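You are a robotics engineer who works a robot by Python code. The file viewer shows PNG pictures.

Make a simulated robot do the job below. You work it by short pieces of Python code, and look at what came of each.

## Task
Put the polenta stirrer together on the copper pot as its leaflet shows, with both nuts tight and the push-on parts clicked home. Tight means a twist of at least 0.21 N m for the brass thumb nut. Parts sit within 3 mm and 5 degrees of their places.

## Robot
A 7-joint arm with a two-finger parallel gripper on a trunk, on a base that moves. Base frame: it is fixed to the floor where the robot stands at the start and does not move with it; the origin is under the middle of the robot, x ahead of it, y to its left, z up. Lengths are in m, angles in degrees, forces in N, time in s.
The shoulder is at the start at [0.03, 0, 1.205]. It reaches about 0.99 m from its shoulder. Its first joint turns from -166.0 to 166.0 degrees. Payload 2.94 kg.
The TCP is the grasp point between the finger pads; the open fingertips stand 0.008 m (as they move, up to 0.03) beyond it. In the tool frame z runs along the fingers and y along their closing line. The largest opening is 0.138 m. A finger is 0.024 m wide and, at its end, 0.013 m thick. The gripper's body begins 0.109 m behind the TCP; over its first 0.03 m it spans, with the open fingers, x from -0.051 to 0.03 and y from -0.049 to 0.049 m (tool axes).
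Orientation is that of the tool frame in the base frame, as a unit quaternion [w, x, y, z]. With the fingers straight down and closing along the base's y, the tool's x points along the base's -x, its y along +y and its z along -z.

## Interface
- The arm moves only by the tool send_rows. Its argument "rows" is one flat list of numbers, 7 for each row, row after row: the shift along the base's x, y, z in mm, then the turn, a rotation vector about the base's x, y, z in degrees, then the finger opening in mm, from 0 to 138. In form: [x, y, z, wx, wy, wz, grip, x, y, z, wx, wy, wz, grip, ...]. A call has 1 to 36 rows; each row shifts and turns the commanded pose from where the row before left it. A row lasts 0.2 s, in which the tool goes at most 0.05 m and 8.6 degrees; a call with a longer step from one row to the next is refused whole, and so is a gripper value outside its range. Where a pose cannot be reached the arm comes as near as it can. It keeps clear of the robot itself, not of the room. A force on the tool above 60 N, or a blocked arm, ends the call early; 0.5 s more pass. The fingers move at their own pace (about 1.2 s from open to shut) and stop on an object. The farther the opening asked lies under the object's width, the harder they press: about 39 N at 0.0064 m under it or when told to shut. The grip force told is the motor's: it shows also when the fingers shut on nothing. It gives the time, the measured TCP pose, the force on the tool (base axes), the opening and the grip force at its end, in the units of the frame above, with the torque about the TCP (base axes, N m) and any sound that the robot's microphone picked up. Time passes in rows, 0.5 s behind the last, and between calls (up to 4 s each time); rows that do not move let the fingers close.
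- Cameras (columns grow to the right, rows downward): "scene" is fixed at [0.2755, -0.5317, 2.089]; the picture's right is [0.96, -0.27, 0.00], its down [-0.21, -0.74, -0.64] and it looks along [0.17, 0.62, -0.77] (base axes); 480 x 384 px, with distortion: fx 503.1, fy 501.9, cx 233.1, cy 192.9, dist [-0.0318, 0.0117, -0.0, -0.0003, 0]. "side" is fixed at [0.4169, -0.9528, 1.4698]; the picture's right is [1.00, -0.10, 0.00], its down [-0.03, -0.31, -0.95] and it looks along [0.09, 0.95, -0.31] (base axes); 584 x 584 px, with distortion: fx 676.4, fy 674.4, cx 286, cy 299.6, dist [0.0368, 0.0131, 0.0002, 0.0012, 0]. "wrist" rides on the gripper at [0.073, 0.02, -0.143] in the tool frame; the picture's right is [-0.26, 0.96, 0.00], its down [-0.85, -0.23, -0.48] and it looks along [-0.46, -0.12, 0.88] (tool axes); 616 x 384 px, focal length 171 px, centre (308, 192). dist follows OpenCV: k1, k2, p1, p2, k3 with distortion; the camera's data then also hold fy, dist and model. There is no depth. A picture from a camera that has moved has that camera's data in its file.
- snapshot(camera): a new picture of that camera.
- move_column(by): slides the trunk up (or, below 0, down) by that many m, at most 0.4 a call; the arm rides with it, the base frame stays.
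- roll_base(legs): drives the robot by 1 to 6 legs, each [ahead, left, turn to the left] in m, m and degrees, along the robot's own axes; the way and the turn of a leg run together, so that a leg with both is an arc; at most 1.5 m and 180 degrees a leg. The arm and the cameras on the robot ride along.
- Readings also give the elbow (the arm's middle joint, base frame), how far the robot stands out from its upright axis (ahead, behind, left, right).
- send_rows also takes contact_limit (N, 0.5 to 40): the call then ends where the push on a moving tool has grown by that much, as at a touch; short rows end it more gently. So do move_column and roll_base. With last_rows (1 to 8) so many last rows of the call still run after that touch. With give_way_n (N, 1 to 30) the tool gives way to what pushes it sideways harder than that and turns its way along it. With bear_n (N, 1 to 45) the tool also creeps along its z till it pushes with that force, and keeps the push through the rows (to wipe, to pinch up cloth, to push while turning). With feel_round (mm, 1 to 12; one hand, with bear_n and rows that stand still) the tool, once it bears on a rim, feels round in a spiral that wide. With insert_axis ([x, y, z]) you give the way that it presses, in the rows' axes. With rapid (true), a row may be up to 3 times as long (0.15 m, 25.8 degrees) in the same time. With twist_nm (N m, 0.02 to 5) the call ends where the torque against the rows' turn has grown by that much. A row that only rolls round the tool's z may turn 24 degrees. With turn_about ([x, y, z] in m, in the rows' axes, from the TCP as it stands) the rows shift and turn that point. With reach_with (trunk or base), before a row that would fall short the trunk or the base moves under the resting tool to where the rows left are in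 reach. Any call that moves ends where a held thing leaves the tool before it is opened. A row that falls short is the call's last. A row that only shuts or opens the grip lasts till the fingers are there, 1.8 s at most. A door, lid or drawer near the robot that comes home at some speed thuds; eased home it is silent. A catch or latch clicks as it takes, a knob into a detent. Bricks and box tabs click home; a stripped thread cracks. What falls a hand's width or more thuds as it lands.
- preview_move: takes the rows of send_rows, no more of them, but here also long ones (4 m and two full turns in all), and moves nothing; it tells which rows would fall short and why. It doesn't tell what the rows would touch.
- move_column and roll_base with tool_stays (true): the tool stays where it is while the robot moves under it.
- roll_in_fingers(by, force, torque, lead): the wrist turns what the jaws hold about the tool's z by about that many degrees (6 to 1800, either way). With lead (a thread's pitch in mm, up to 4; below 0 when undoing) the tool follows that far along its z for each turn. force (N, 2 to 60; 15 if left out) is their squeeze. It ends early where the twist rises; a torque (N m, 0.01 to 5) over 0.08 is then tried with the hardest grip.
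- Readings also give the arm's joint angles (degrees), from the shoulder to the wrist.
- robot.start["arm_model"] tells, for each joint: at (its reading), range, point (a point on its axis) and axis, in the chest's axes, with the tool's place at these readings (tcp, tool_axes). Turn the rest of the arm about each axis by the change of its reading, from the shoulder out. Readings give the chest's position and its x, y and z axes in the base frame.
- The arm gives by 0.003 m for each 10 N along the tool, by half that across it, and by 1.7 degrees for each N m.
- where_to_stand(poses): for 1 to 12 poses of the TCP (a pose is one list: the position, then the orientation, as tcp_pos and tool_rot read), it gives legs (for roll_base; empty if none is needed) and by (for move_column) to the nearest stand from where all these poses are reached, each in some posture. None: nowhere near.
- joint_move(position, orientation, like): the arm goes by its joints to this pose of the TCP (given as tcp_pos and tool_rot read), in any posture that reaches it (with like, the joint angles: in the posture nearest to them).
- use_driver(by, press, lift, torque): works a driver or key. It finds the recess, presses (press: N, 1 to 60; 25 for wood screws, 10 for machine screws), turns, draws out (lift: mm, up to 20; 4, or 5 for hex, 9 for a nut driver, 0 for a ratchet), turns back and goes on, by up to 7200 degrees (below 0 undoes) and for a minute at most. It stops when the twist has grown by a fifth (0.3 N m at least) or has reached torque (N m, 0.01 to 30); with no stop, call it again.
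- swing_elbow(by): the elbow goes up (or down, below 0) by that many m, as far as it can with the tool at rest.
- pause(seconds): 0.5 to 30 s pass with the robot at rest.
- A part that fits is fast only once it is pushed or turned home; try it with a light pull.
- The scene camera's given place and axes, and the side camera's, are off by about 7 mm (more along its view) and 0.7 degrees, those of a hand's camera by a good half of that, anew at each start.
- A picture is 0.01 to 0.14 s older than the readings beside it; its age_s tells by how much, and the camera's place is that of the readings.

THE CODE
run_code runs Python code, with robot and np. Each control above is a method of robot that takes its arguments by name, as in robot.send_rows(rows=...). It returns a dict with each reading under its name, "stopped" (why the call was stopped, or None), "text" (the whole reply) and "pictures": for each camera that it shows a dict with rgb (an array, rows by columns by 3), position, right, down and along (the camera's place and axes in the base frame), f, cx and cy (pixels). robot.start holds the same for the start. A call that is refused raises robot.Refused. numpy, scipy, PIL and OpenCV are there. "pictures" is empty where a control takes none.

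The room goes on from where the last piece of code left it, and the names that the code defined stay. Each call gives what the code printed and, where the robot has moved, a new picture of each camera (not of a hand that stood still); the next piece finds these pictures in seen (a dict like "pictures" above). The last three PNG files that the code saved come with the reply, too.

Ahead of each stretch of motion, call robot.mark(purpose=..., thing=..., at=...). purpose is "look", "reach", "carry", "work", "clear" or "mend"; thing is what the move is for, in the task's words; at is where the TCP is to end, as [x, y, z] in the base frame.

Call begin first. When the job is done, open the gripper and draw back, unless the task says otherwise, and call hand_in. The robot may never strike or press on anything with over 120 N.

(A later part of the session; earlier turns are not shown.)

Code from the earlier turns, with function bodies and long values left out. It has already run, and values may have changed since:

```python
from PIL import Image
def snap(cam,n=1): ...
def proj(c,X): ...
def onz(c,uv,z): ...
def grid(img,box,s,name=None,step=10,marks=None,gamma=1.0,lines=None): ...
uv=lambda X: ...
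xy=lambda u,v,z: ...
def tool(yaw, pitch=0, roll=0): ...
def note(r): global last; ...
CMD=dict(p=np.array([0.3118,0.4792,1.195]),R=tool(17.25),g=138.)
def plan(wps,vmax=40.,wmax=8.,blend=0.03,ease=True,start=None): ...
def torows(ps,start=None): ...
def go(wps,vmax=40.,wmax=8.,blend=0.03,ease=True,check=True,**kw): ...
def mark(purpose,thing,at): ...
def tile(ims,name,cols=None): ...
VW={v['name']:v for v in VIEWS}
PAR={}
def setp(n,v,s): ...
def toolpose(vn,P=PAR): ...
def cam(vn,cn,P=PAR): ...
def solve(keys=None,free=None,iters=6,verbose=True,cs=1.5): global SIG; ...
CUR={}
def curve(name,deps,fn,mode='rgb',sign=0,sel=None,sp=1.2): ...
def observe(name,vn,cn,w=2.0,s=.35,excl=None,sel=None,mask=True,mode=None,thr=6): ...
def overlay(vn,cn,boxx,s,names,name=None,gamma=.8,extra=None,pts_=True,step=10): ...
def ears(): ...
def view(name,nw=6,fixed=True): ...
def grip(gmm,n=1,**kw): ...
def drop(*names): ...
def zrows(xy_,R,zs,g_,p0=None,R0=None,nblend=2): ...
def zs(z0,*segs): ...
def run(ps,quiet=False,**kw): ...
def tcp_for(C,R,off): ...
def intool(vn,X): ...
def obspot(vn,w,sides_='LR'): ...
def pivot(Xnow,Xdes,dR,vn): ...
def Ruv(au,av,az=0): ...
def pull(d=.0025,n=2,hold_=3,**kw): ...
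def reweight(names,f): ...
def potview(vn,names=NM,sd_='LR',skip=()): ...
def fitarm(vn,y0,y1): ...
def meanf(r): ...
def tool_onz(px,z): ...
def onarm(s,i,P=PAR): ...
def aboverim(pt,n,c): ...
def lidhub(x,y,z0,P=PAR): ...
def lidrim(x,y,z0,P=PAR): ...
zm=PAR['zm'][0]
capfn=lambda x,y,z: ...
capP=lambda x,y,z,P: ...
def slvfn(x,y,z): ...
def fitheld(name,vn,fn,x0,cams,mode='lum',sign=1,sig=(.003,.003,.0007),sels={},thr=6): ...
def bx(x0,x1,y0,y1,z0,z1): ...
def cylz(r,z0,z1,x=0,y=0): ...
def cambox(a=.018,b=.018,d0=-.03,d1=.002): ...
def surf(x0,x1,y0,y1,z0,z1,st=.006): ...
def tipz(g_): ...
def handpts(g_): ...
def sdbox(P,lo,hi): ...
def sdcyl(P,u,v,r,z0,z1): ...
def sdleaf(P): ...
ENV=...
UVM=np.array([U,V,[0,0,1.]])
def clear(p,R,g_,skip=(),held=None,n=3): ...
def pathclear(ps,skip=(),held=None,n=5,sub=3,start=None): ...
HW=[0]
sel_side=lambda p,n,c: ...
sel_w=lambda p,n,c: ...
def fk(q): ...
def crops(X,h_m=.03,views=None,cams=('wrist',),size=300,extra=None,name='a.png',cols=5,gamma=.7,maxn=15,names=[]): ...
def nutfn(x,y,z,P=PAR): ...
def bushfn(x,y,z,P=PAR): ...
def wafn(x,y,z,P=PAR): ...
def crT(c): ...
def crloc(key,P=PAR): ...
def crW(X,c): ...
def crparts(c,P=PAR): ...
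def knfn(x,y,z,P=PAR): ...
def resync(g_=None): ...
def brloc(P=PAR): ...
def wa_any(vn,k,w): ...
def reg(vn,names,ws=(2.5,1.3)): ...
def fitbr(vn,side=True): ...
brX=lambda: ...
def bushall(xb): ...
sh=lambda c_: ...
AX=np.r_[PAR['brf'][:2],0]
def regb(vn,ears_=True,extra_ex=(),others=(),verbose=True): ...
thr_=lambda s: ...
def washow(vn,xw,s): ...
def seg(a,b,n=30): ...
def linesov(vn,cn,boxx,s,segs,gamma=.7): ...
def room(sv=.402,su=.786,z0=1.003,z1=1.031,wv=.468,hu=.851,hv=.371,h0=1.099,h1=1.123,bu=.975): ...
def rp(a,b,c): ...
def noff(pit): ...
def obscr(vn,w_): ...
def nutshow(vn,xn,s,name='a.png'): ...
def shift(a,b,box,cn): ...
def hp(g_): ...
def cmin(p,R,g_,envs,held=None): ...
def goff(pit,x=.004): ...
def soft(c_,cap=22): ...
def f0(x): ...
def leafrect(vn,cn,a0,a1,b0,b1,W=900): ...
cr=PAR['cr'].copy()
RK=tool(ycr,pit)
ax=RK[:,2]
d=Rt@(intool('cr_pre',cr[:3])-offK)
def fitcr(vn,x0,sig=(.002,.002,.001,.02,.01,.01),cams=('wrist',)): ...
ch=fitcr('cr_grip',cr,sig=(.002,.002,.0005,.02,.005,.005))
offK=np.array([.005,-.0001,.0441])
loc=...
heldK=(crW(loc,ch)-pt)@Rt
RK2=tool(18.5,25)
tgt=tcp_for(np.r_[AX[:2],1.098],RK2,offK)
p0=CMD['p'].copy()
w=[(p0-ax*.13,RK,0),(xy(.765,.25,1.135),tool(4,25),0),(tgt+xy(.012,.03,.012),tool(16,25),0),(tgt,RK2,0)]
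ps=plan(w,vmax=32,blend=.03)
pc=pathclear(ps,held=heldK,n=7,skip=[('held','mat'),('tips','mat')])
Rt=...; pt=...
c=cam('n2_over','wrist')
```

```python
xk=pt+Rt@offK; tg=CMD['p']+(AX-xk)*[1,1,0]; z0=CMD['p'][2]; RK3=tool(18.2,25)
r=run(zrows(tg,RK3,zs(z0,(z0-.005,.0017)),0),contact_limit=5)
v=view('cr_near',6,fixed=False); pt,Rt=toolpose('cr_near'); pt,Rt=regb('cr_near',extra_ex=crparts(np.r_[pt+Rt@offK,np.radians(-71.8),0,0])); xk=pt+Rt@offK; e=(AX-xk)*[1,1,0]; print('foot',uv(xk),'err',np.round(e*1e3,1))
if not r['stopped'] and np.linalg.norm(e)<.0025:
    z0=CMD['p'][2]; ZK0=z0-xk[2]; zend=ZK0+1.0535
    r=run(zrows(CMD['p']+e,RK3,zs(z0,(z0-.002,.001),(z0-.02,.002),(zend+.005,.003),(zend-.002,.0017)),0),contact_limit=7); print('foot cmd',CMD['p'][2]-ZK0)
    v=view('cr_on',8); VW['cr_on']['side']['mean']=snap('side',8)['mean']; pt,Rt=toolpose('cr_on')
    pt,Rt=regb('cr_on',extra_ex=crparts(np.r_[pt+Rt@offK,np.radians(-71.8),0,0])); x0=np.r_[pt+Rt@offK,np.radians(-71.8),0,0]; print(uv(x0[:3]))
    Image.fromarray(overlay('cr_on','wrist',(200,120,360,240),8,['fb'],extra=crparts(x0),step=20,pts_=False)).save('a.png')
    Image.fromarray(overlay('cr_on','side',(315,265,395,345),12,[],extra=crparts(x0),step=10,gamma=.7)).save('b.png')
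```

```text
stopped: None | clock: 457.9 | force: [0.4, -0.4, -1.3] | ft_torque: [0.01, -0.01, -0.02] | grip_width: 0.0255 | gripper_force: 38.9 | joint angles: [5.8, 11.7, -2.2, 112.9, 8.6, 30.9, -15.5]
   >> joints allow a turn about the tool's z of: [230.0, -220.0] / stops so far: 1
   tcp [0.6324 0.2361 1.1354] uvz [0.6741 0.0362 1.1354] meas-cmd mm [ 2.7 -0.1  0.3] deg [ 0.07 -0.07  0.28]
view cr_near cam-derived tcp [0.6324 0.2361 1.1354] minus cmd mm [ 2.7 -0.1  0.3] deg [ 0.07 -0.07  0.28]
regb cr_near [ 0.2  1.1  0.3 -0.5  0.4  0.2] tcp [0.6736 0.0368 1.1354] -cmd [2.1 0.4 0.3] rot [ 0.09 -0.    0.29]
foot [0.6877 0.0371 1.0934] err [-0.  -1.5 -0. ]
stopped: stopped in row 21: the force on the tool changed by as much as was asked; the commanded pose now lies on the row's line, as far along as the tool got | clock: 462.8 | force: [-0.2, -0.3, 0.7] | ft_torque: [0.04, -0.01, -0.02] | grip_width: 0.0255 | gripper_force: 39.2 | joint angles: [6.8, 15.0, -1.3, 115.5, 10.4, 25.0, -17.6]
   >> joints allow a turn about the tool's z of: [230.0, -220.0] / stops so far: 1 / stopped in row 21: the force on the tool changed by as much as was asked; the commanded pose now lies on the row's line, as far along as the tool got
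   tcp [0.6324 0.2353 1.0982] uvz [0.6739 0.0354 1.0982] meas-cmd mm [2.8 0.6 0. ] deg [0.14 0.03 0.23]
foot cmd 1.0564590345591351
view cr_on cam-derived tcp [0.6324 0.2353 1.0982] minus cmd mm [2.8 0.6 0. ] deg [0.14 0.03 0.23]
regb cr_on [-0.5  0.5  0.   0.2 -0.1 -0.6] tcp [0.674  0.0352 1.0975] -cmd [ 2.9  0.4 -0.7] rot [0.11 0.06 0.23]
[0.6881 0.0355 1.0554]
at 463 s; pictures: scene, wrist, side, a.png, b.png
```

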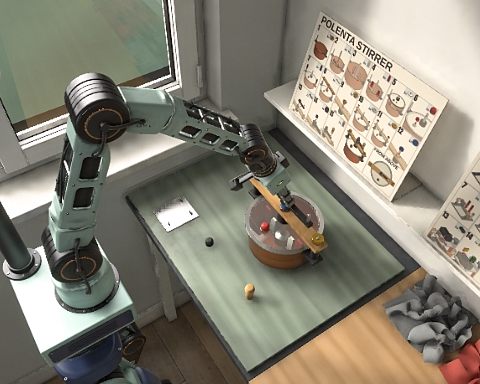

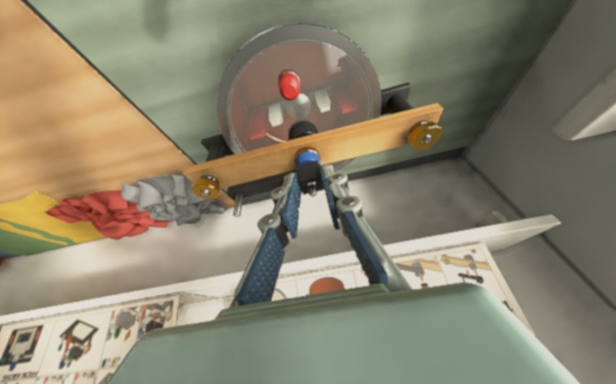

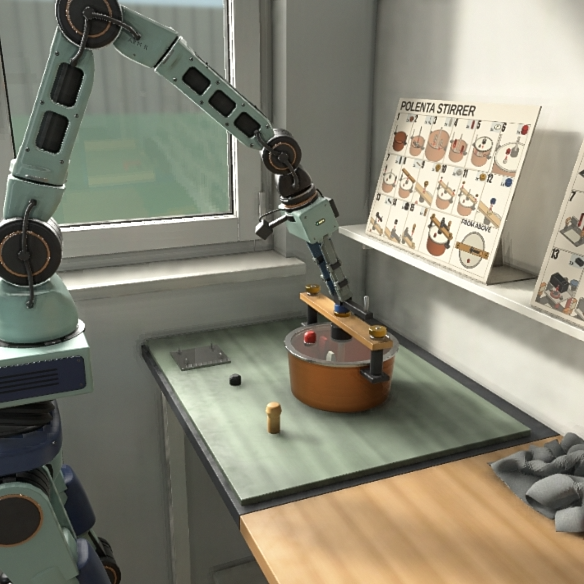

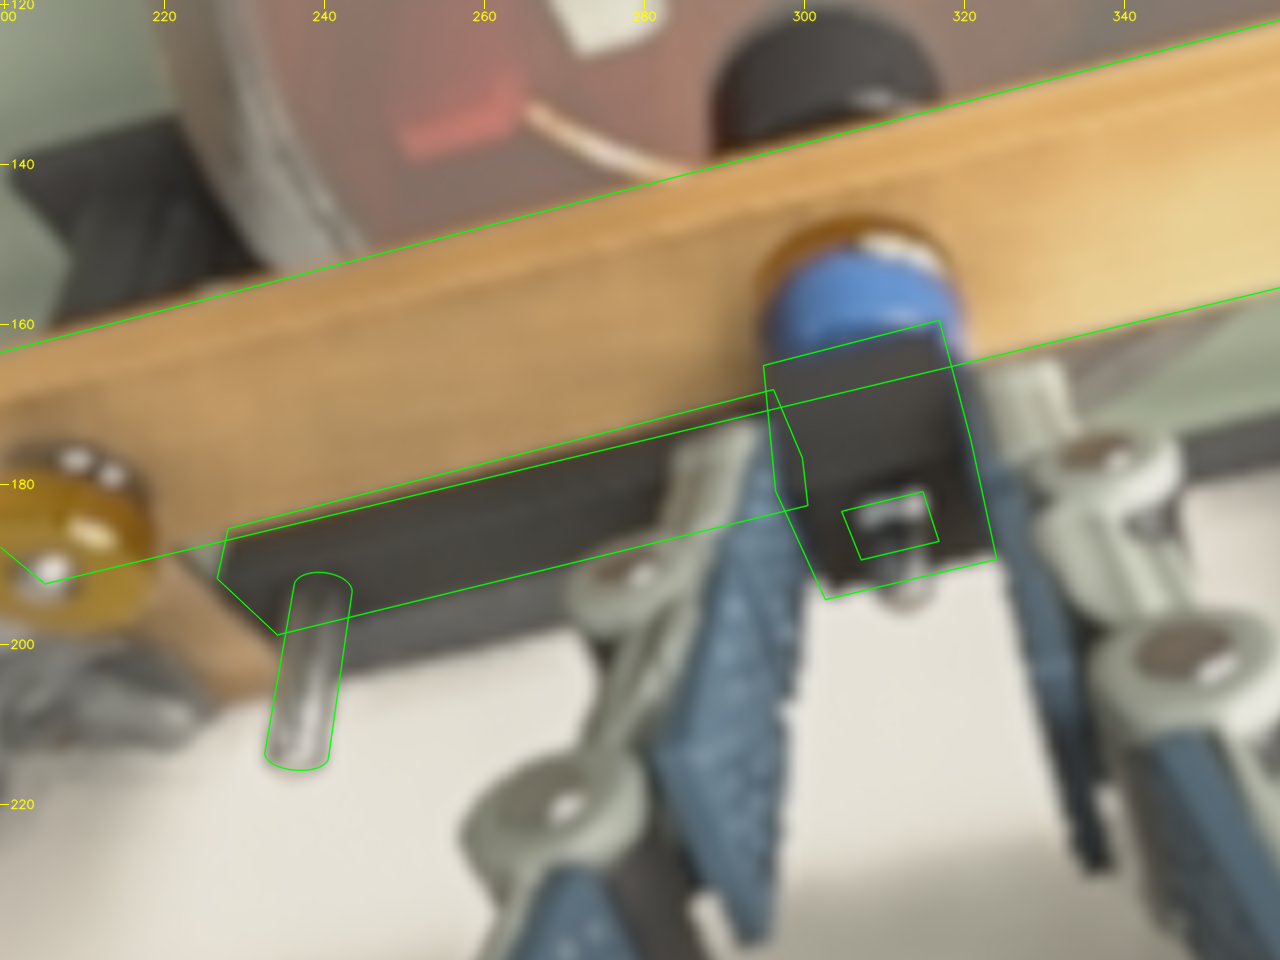

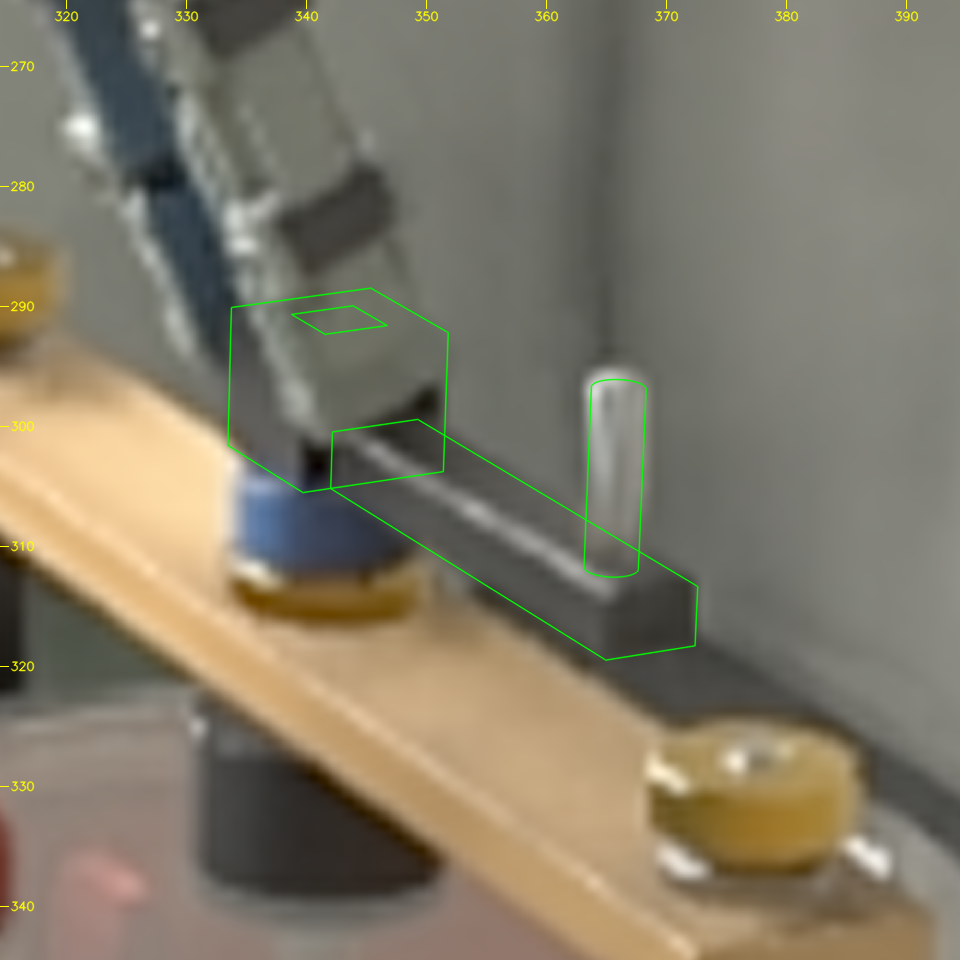

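```python
mark('work','crank',CMD['p']-[0,0,.003])
p0=CMD['p'].copy()
r=run([(p0-[0,0,.001*(i+1)],RK3,0.) for i in range(6)]+[(p0-[0,0,.006],RK3,0.)]*2,contact_limit=15); print(r['text'].split('\n')[-3:],meanf(r))
v=view('cr_press',8); VW['cr_press']['side']['mean']=snap('side',8)['mean']
print('side hub shift',shift('cr_on','cr_press',(345,292,376,322),'side'),'wrist collar shift',shift('cr_on','cr_press',(290,140,325,160),'wrist'),'crank in hand',shift('cr_on','cr_press',(228,195,248,222),'wrist'))
tile([grid(VW[vn]['side']['mean'],(325,280,380,330),14,None,10,gamma=.7) for vn in('cr_on','cr_press')],'a.png')
```

```text
stopped: None | clock: 464.5 | force: [-0.7, -1.1, 12.0] | ft_torque: [0.07, -0.07, 0.02] | grip_width: 0.0255 | gripper_force: 39.1 | joint angles: [7.1, 15.0, -1.0, 115.9, 10.7, 24.2, -18.1]
   >> mean force: [-0.9, 0.16, 11.98] / joints allow a turn about the tool's z of: [230.0, -220.0] / stops so far: 1
   tcp [0.6332 0.2346 1.0979] uvz [0.6743 0.0345 1.0979] meas-cmd mm [ 3.5 -0.2  5.7] deg [ 0.34 -0.54  0.36]
['chest position: [0.0835, 0.1211, 1.2065]', 'chest axes: [[0.9553, 0.2957, 0.0012], [-0.2957, 0.9553, -0.0002], [-0.0012, -0.0002, 1.0]]', 'stops so far: 1'] [-0.9   0.16 11.98]
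view cr_press cam-derived tcp [0.6332 0.2346 1.0979] minus cmd mm [ 3.5 -0.2  5.7] deg [ 0.34 -0.54  0.36]
side hub shift [-0.0608 -0.023 ] wrist collar shift [ 0.014  -0.0302] crank in hand [ 0.095  -0.8225]
at 465 s; pictures: scene, wrist, side, a.png
```

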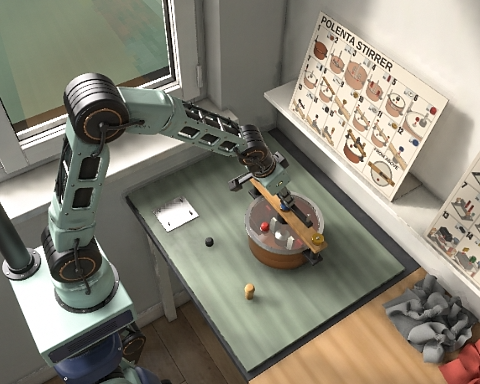

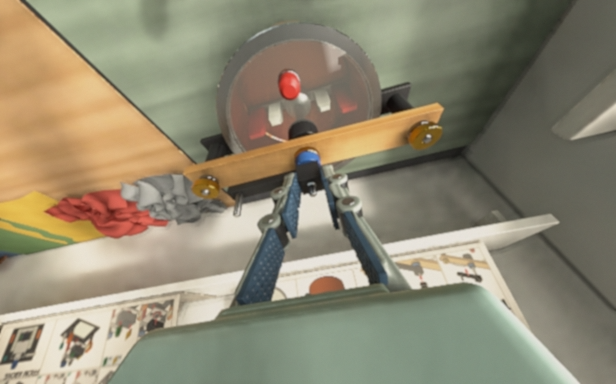

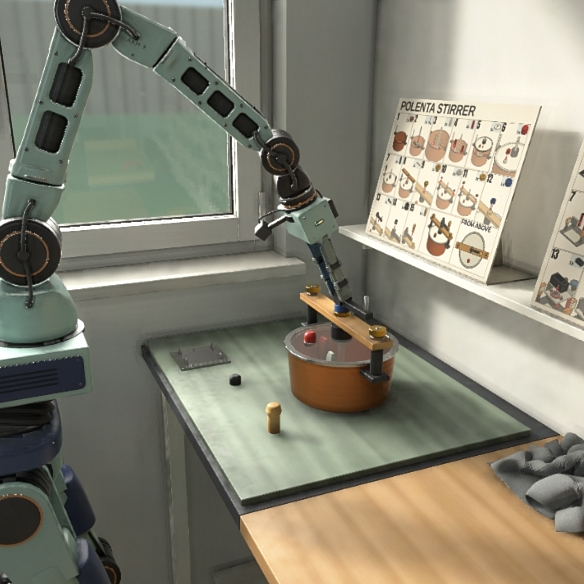

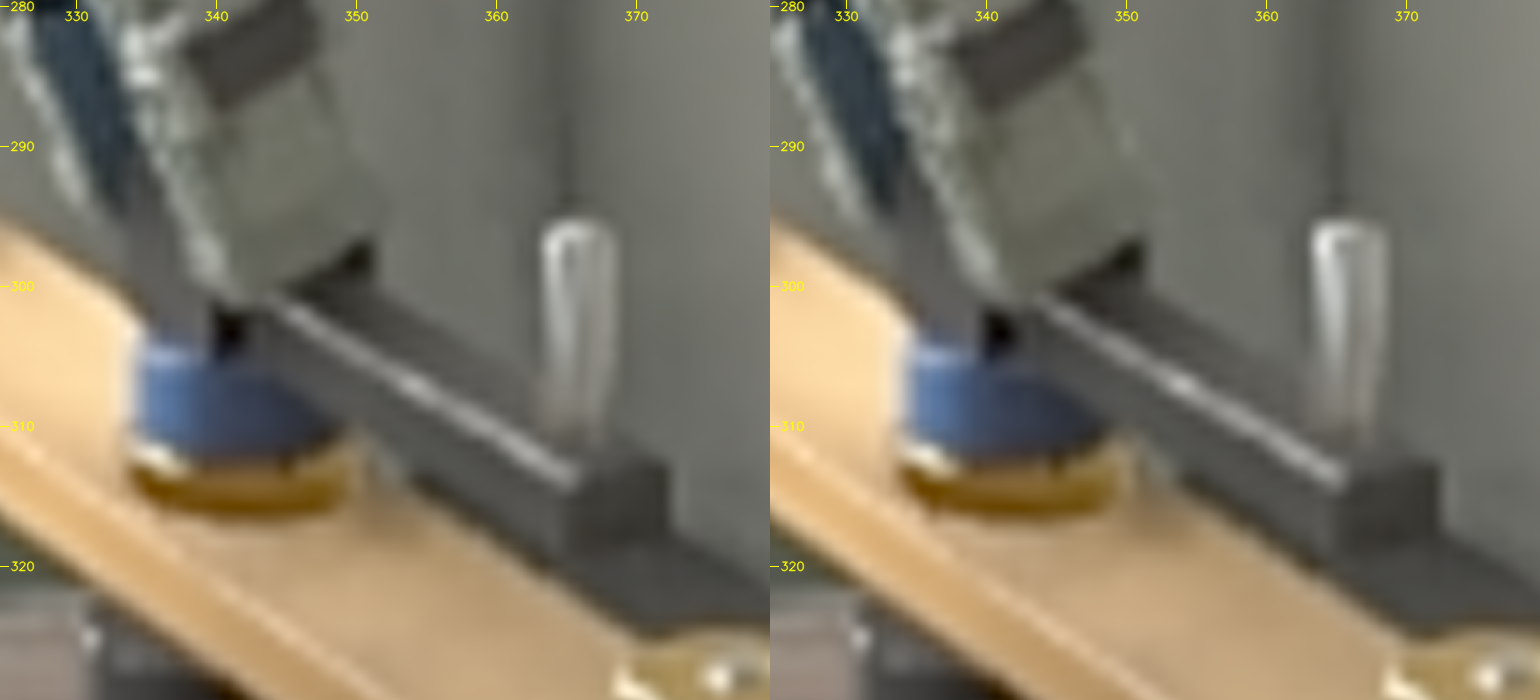

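```python
CRON=np.r_[AX[:2],1.0554,np.radians(-71.6),0,0]
ENV['crank']=lambda P:np.minimum(np.minimum(sdbox((P@UVM-CRON[:3])@crT(CRON)[0],[0,-.0076,-.001],[.097,.0076,.0095]),sdbox((P@UVM-CRON[:3])@crT(CRON)[0],[.081,-.004,0],[.089,.004,.038])),sdbox((P@UVM-CRON[:3])@crT(CRON)[0],[-.0125,-.0125,0],[.0125,.0125,.023]))
BK=np.r_[PAR['blk'],zm]; offD=np.array([0,0,.0314]); RD=tool(17.4); pg=tcp_for(BK,RD,offD); ax=RK3[:,2]
p0=CMD['p']+[0,0,.006]
w=[(p0-ax*.025+xy(-.025,0,0),RK3,38),(xy(.545,.12,1.06),tool(17.4,8),37),(pg+[0,0,.08],RD,36),(pg+[0,0,.022],RD,36)]
HW[0]=0; st=dict(p=p0,R=RK3,g=38); ps=plan(w,vmax=36,blend=.03,start=st); pc=pathclear(ps,start=st,n=6); print(len(ps),pc)
mark('clear','crank',w[0][0])
r=run([(p0,RK3,0.)]); r=grip(38)
mark('reach','black cap',pg)
if pc[0][0]>2 and pc[2][0]>7:
    r=go(w,vmax=36,blend=.03)
    v=view('bk_pre',6); VW['bk_pre']['side']['mean']=snap('side',8)['mean']
    pt,Rt=reg('bk_pre',['blk']); print(intool('bk_pre',BK))
    a=overlay('bk_pre','wrist',(285,150,335,200),12,['blk'],step=10,gamma=.6)
    b=overlay('bk_pre','side',(220,365,250,395),20,['blk'],step=10,gamma=.6)
    tile([a,b],'a.png'); Image.fromarray(grid(VW['bk_pre']['side']['mean'],(295,270,395,355),12,None,10,gamma=.7)).save('b.png')
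```

```text
11 [(6.1, 0, 'tips', 'crank'), (7.2, 10, 'tips', 'blk'), (10.4, 0, 'tips', 'shaft'), (13.7, 0, 'knuck', 'shaft'), (16.8, 0, 'knuck', 'crank'), (18.2, 0, 'tips', 'collar')]
stopped: None | clock: 465.0 | force: [-0.1, 0.0, 1.2] | ft_torque: [0.02, 0.05, -0.03] | grip_width: 0.0255 | gripper_force: 39.0 | joint angles: [6.9, 14.9, -1.3, 115.6, 10.4, 25.1, -17.7]
   >> joints allow a turn about the tool's z of: [230.0, -220.0] / stops so far: 1
   tcp [0.6324 0.2345 1.0971] uvz [0.6736 0.0346 1.0971] meas-cmd mm [ 2.8 -0.3 -1. ] deg [0.21 0.02 0.32]
stopped: None | clock: 465.5 | force: [0.5, -0.3, 0.3] | ft_torque: [0.0, -0.01, 0.02] | grip_width: 0.0383 | gripper_force: 0.0 | joint angles: [6.8, 15.0, -1.3, 115.6, 10.4, 25.1, -17.7]
   >> mean force: [0.16, -0.02, 0.21] / joints allow a turn about the tool's z of: [230.0, -220.0] / stops so far: 1
   tcp [0.6324 0.2344 1.0971] uvz [0.6736 0.0346 1.0971] meas-cmd mm [ 2.7 -0.3 -1.1] deg [0.2  0.05 0.32]
stopped: None | clock: 468.1 | force: [0.8, 0.3, 0.7] | ft_torque: [0.01, 0.03, -0.01] | grip_width: 0.0364 | gripper_force: 0.1 | joint angles: [-8.2, 28.4, 0.8, 129.2, -1.1, 22.5, 9.7]
   >> joints allow a turn about the tool's z of: [220.0, -240.0] / stops so far: 1
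   tcp [0.4423 0.2903 0.9244] uvz [0.5089 0.1447 0.9244] meas-cmd mm [ 1.9 -0.9 -0.9] deg [-0.02  0.17  0.06]
view bk_pre cam-derived tcp [0.4423 0.2903 0.9244] minus cmd mm [ 1.9 -0.9 -0.9] deg [-0.02  0.17  0.06]
reg bk_pre [ 0.6  0.3  0.3 -0.3  0.9 -0.3] tcp [0.5088 0.1458 0.924 ] -cmd [ 1.5  0.1 -1.2] yaw 17.48
[0.0013 0.0003 0.0522]
at 468 s; pictures: scene, wrist, side, a.png, b.png
```

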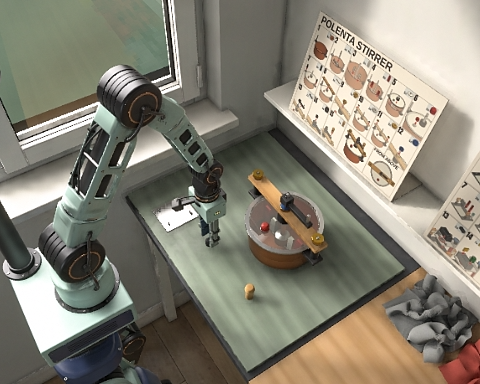

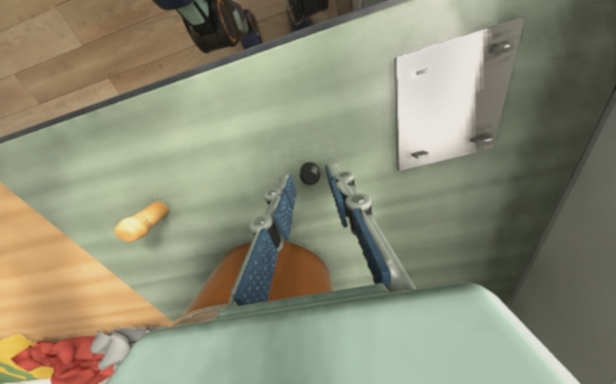

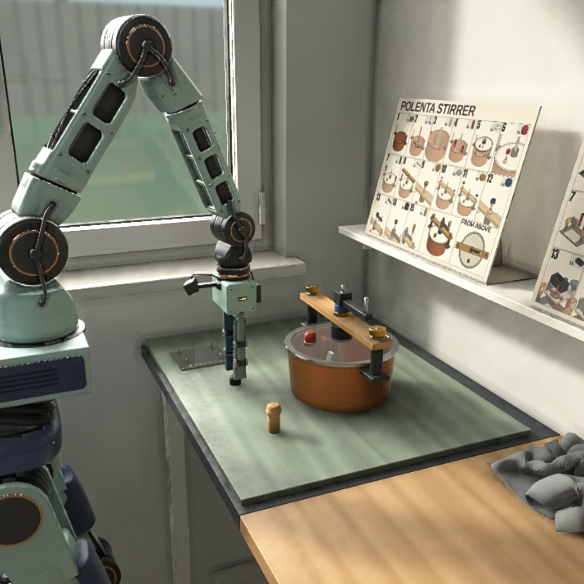

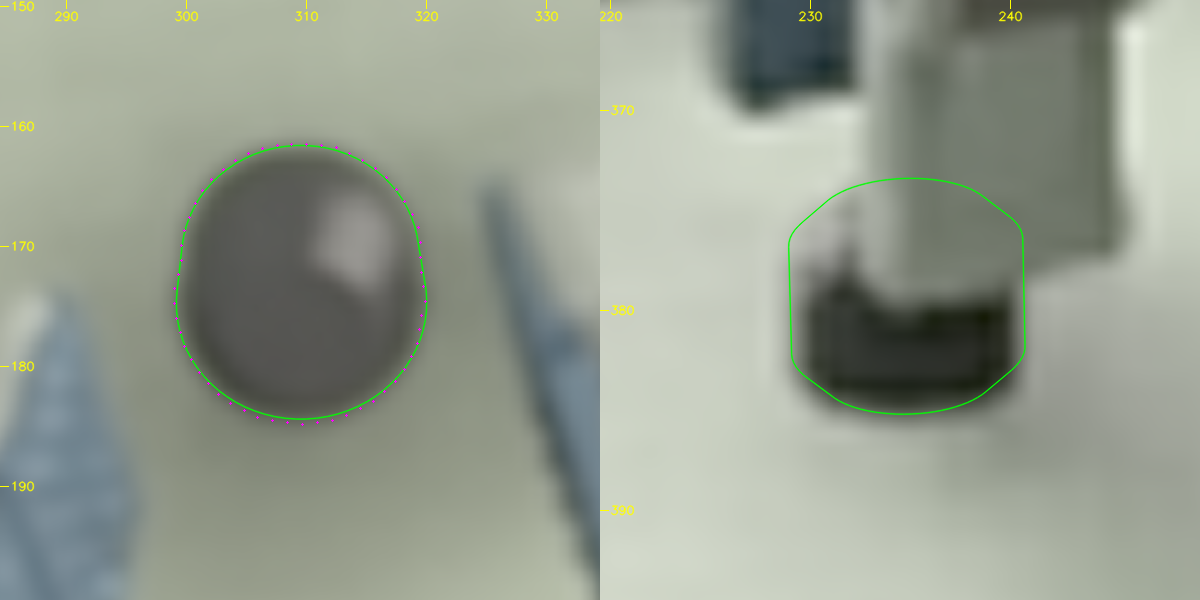

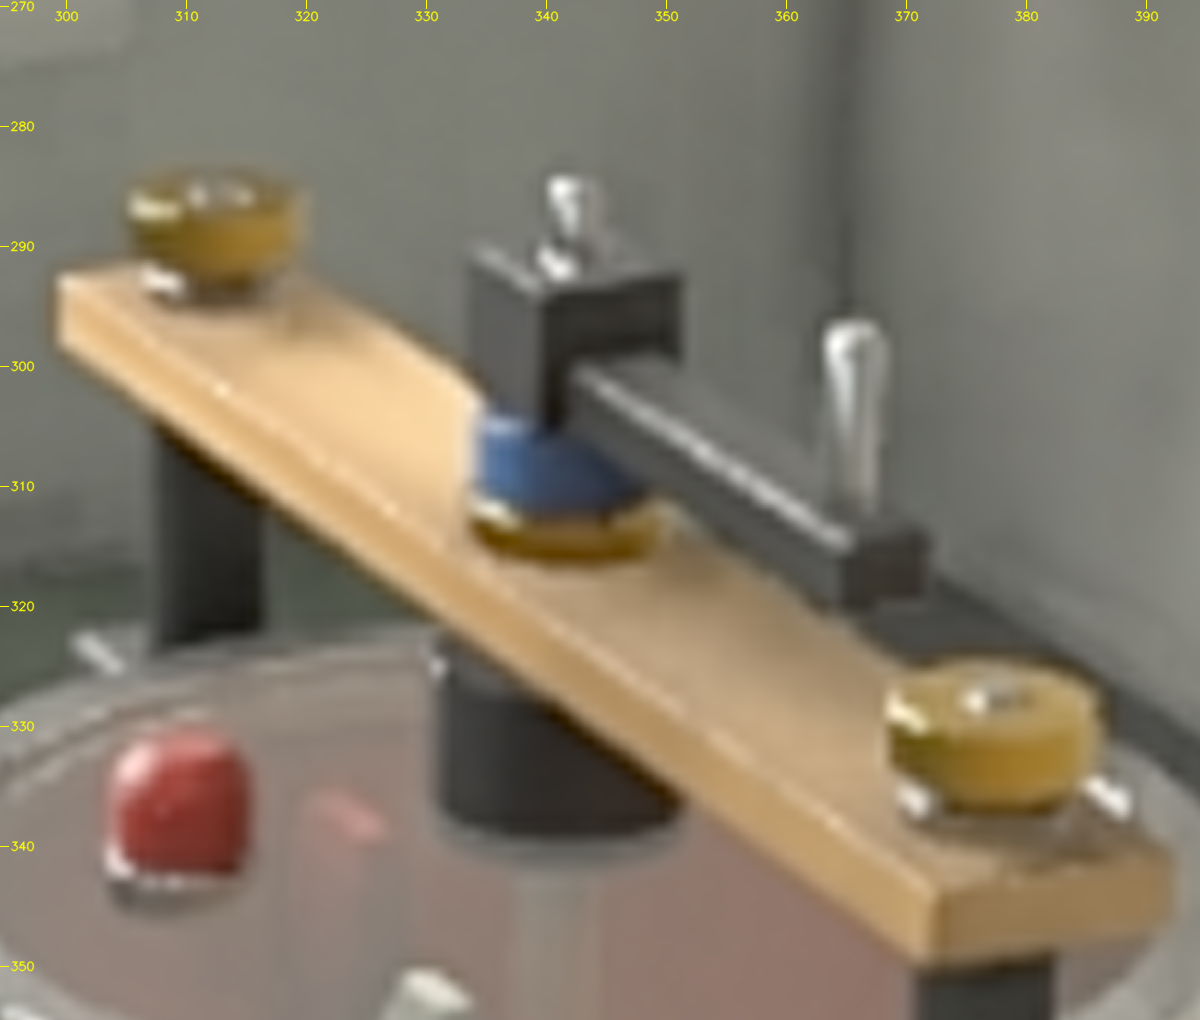

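```python
import inspect
print(CMD, last.get('tcp_pos'), last.get('opening'))
print(list(ENV.keys()))
print(BK, intool('bk_pre',BK), CRON, AX)
```

```text
{'p': array([0.4404, 0.2911, 0.9252]), 'R': array([[-0.9542, -0.299 ,  0.    ],
       [-0.299 ,  0.9542,  0.    ],
       [-0.    ,  0.    , -1.    ]]), 'g': 36.0} [0.4423, 0.2899, 0.9244] None
['shelf', 'leaf', 'back', 'lwall', 'sill', 'mat', 'pot', 'lid', 'shaft', 'redcap', 'postL', 'postR', 'bridge', 'stand', 'knob', 'blk', 'bush', 'washL', 'washR', 'nutL', 'nutR', 'collar', 'crank']
[0.4404 0.2911 0.8718] [0.0013 0.0003 0.0522] [ 0.6452  0.2396  1.0554 -1.2497  0.      0.    ] [0.6452 0.2396 0.    ]
at 468 s; pictures: none, as the robot has not moved
```

```python
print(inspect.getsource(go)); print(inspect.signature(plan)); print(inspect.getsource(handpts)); print(CUR['blk']); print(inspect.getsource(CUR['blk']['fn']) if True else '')
offD=np.array([0,0,.0314])
pt,Rt=toolpose('bk_pre')
d=Rt@(intool('bk_pre',BK)-offD); print(d, CMD['p']+d)
ps=plan([(CMD['p']+d,CMD['R'],36.)],.008)
print(len(ps),pathclear(ps))
q=proj(cam('bk_pre','wrist'),BK[None])[0]; print(q)
o=overlay('bk_pre','wrist',(int(q[0]-60),int(q[1]-60),int(q[0]+60),int(q[1]+40)),7,['blk'],name='a.png')
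```

```text
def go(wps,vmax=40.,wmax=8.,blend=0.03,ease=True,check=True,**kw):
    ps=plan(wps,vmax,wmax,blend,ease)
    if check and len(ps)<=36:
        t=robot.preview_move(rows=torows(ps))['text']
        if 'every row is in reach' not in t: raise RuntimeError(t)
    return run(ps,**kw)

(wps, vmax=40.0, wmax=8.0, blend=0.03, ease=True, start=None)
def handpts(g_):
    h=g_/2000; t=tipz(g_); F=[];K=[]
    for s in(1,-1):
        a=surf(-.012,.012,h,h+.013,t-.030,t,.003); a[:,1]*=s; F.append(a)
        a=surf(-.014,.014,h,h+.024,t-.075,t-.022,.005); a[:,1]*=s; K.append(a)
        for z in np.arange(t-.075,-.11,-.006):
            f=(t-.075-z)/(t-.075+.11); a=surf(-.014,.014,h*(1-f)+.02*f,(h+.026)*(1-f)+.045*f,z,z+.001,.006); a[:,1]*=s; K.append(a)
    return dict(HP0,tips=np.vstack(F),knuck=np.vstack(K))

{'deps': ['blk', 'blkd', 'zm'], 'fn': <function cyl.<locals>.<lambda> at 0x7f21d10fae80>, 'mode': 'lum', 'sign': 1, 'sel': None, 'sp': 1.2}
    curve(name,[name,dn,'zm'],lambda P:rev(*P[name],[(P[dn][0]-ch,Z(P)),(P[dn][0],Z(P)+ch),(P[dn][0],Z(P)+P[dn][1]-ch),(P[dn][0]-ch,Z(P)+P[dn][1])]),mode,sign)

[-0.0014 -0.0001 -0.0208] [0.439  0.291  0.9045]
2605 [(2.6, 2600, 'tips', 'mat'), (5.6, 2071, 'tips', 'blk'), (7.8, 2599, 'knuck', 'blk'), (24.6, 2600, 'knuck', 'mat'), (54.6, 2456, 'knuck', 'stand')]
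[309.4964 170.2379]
at 468 s; pictures: a.png
```

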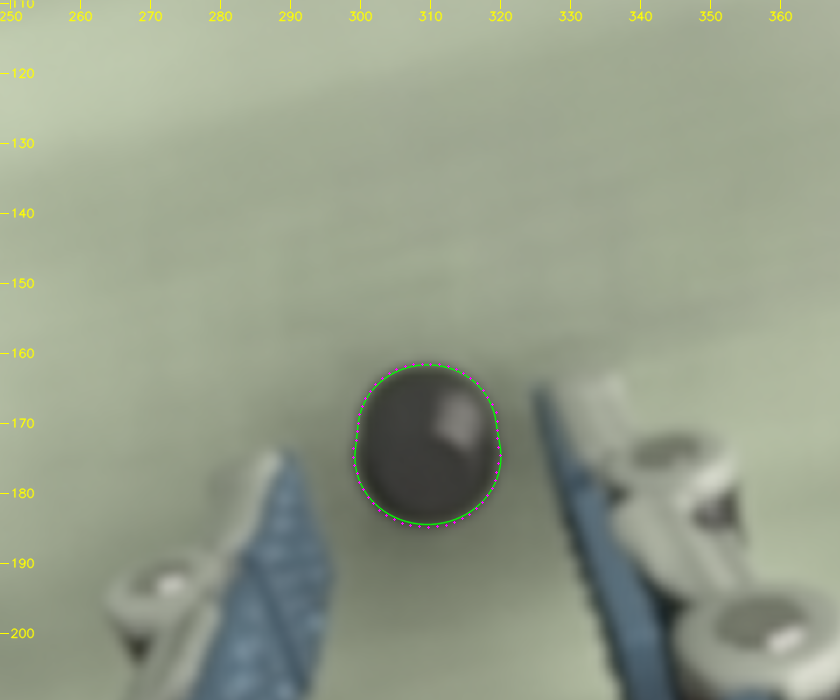

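```python
mark('reach','black cap',CMD['p']+d)
r=go([(CMD['p']+d,CMD['R'],36.)],8.)
v=view('bk_at',4,False); reg('bk_at',['blk']); print(intool('bk_at',BK))
```

```text
stopped: None | clock: 469.4 | force: [-0.1, 0.7, -0.1] | ft_torque: [-0.03, 0.0, -0.02] | grip_width: 0.0364 | gripper_force: 0.1 | joint angles: [-8.3, 31.6, 0.7, 129.3, -1.1, 19.2, 9.8]
   >> joints allow a turn about the tool's z of: [220.0, -240.0] / stops so far: 1
   tcp [0.4406 0.2914 0.9041] uvz [0.5075 0.1463 0.9041] meas-cmd mm [ 1.6  0.4 -0.4] deg [ 0.07  0.11 -0.07]
view bk_at cam-derived tcp [0.4406 0.2914 0.9041] minus cmd mm [ 1.6  0.4 -0.4] deg [ 0.07  0.11 -0.07]
reg bk_at [-0.3 -0.  -0.1  0.2 -0.4 -0.4] tcp [0.5076 0.1458 0.9037] -cmd [ 1.8 -0.1 -0.8] yaw 17.33
[0.0002 0.0002 0.0318]
at 469 s; pictures: scene, wrist, side
```

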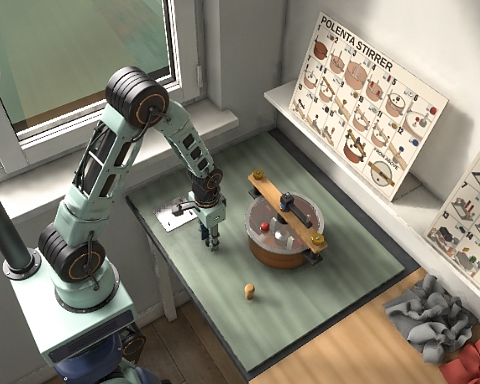

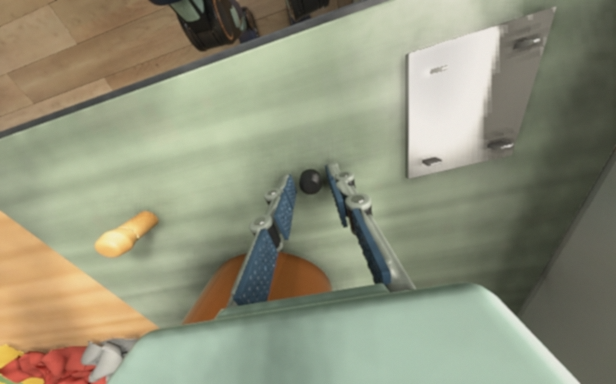

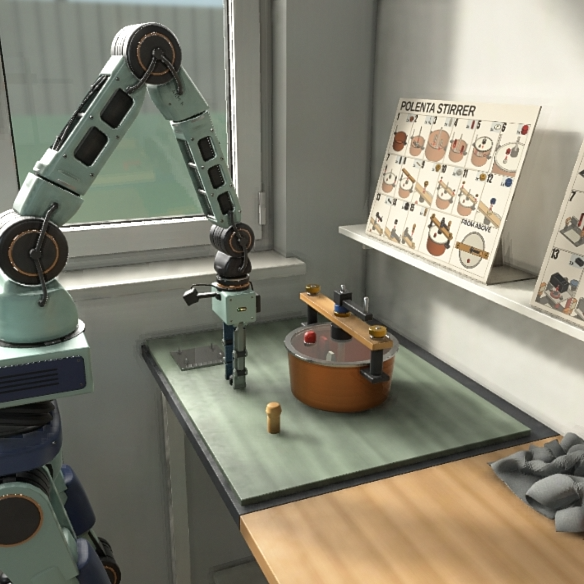

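```python
r=grip(0.)
print(r['text'][-400:])
v=view('bk_g',6,False)
pt,Rt=toolpose('bk_g')
q=proj(cam('bk_g','wrist'),BK[None])[0]
o=overlay('bk_g','wrist',(int(q[0]-40),int(q[1]-40),int(q[0]+40),int(q[1]+30)),10,['blk'],name='a.png')
print(intool('bk_g',BK),PAR['blkd'])
```

```text
stopped: None | clock: 470.2 | force: [-0.1, 0.4, 0.2] | ft_torque: [-0.01, -0.01, 0.04] | grip_width: 0.0242 | gripper_force: 38.9 | joint angles: [-8.3, 31.6, 0.7, 129.3, -1.1, 19.2, 9.8]
   >> mean force: [-0.01, -0.07, -0.02] / joints allow a turn about the tool's z of: [220.0, -240.0] / stops so far: 1
   tcp [0.4406 0.2915 0.9041] uvz [0.5076 0.1464 0.9041] meas-cmd mm [ 1.6  0.5 -0.4] deg [ 0.07  0.09 -0.07]
s: [-8.3, 31.6, 0.7, 129.3, -1.1, 19.2, 9.8]
elbow: [0.3092, 0.2233, 1.4955]
joints allow a turn about the tool's z of: [220.0, -240.0]
trunk travel left (down, up): [-0.426, 0.028]
robot x, y, heading: [0.0851, 0.1226, 17.2]
stands out: [0.441, 0.283, 0.283, 0.283]
chest position: [0.0857, 0.1196, 1.2049]
chest axes: [[0.9553, 0.2956, 0.0], [-0.2956, 0.9553, 0.0], [0.0, 0.0, 1.0]]
stops so far: 1
view bk_g cam-derived tcp [0.4406 0.2915 0.9041] minus cmd mm [ 1.6  0.5 -0.4] deg [ 0.07  0.09 -0.07]
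[ 0.0003 -0.0004  0.0322] [0.0118 0.0179]
at 470 s; pictures: scene, wrist, side, a.png
```

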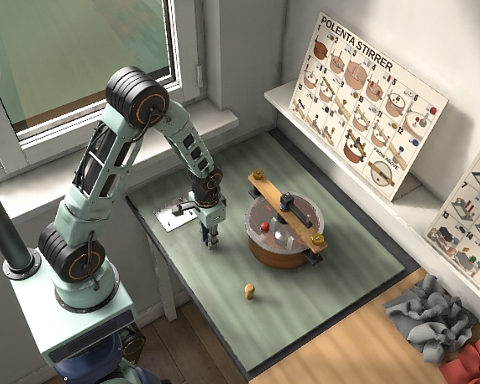

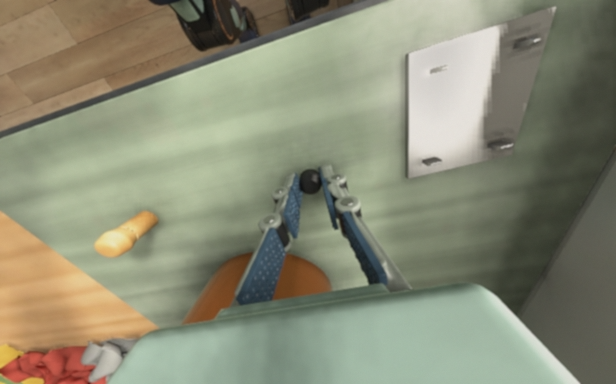

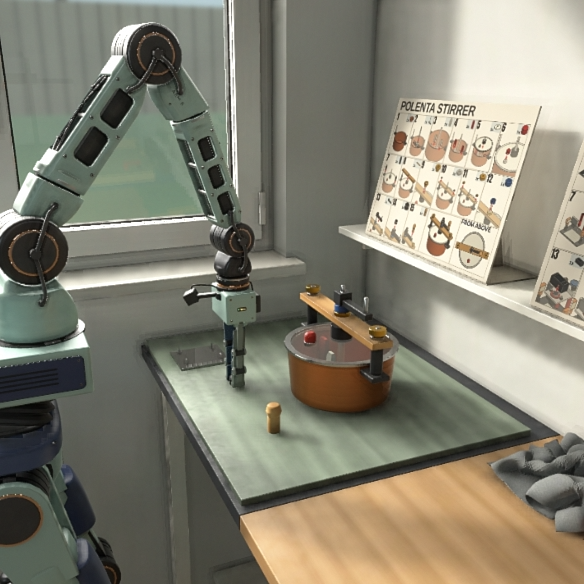

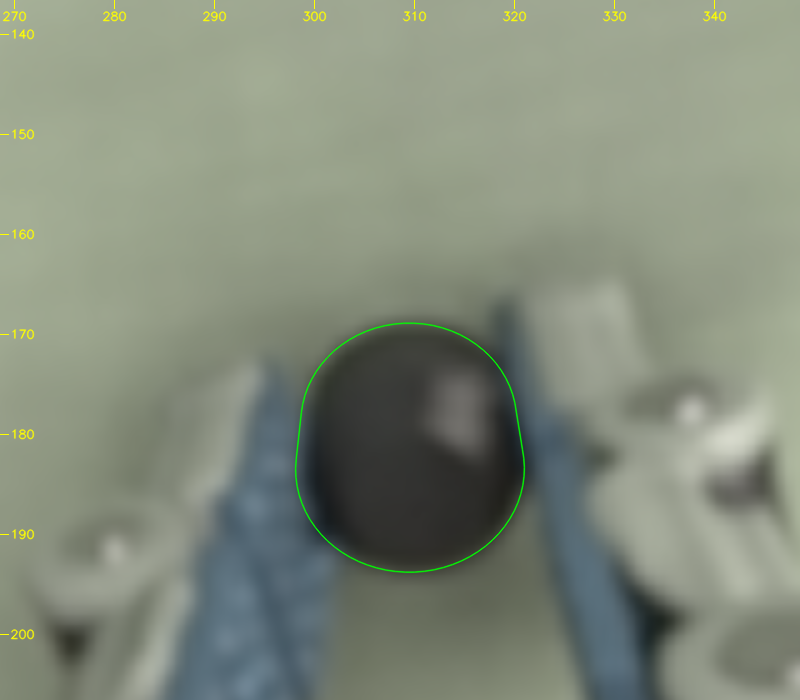

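```python
ENV.pop('blk',None); HW[0]=24.2
offK=np.array([0.0002,0.0,0.0319])
heldK=cylz(.012,offK[2]-.018,offK[2],offK[0],offK[1])
pH=tcp_for([AX[0],AX[1],1.098],RD,offK)
u0=uv(CMD['p'])
wps=[(xy(u0[0]+.005,u0[1]-.003,0.99),RD,0.),(xy(0.555,0.115,1.125),RD,0.),(xy(0.64,0.06,1.158),RD,0.),(pH+[0,0,.026],RD,0.),(pH,RD,0.)]
ps=plan(wps,32.,blend=.05)
print(len(ps),pathclear(ps,held=heldK,n=8))
print(robot.preview_move(rows=torows(ps))['text'][:400])
for p in ps: print(uv(p[0]))
```

```text
15 [(4.9, 0, 'held', 'mat'), (6.8, 0, 'tips', 'mat'), (7.9, 14, 'held', 'shaft'), (9.7, 14, 'tips', 'shaft'), (19.6, 14, 'held', 'crank'), (21.5, 14, 'tips', 'crank'), (28.8, 0, 'knuck', 'mat'), (31.1, 14, 'knuck', 'shaft')]
every row is in reach
[0.5066 0.146  0.917 ]
[0.5081 0.1451 0.942 ]
[0.5107 0.1435 0.9731]
[0.5163 0.14   1.0034]
[0.5249 0.1344 1.0329]
[0.5345 0.1282 1.0622]
[0.5444 0.1218 1.091 ]
[0.5584 0.1128 1.1146]
[0.5775 0.1004 1.1318]
[0.6014 0.085  1.143 ]
[0.6265 0.0688 1.1526]
[0.6529 0.0535 1.1571]
[0.6804 0.0393 1.1559]
[0.6875 0.0357 1.1411]
[0.6875 0.0357 1.1299]
at 470 s; pictures: scene, wrist, side
```

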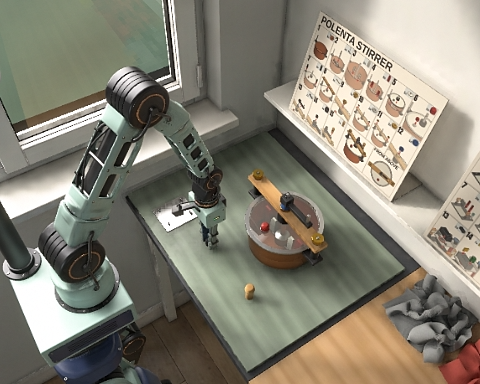

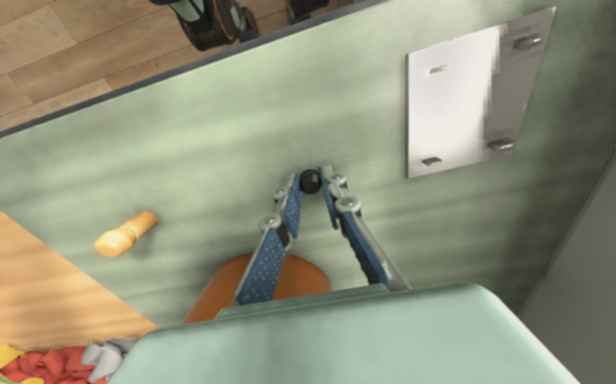

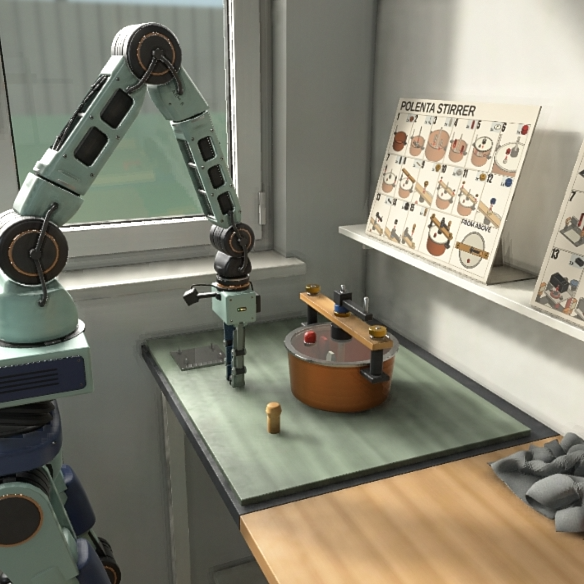

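```python
mark('carry','black cap',tcp_for([AX[0],AX[1],1.077],RD,offK))
r=run(ps)
v=view('bk_h',6,True)
pt,Rt=regb('bk_h',extra_ex=crparts(CRON))
foot=pt+Rt@offK; print('foot',uv(foot),'AX',uv(AX))
q=proj(cam('bk_h','wrist'),foot[None])[0]
ex=[cylz(.012,foot[2],foot[2]+.018,foot[0],foot[1])]+crparts(CRON)[:3]+[cylz(.004,1.077,1.090,*AX[:2])]
o1=overlay('bk_h','wrist',(int(q[0]-90),int(q[1]-50),int(q[0]+50),int(q[1]+50)),6,[],extra=ex,name='a.png')
q=proj(cam('bk_h','side'),foot[None])[0]
o2=overlay('bk_h','side',(int(q[0]-40),int(q[1]-35),int(q[0]+50),int(q[1]+55)),9,[],extra=ex,name='b.png')
```

```text
stopped: None | clock: 473.6 | force: [-0.3, 0.0, 0.6] | ft_torque: [-0.03, -0.01, 0.02] | grip_width: 0.0242 | gripper_force: 38.7 | joint angles: [3.9, 29.5, -2.6, 83.0, 1.3, 67.6, -6.8]
   >> joints allow a turn about the tool's z of: [220.0, -200.0] / stops so far: 1
   tcp [0.6462 0.2383 1.1287] uvz [0.6879 0.0342 1.1287] meas-cmd mm [ 0.9 -1.3 -1.2] deg [-0.12  0.08  0.  ]
view bk_h cam-derived tcp [0.6462 0.2383 1.1287] minus cmd mm [ 0.9 -1.3 -1.2] deg [-0.12  0.08  0.  ]
regb bk_h [ 1.  -0.1  0.1  0.3  0.8  0.1] tcp [0.6885 0.035  1.1288] -cmd [ 1.2 -0.3 -1.1] rot [-0.07  0.07  0.01]
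foot [0.6882 0.035  1.0969] AX [0.6873 0.0357 0.    ]
at 474 s; pictures: scene, wrist, side, a.png, b.png
```

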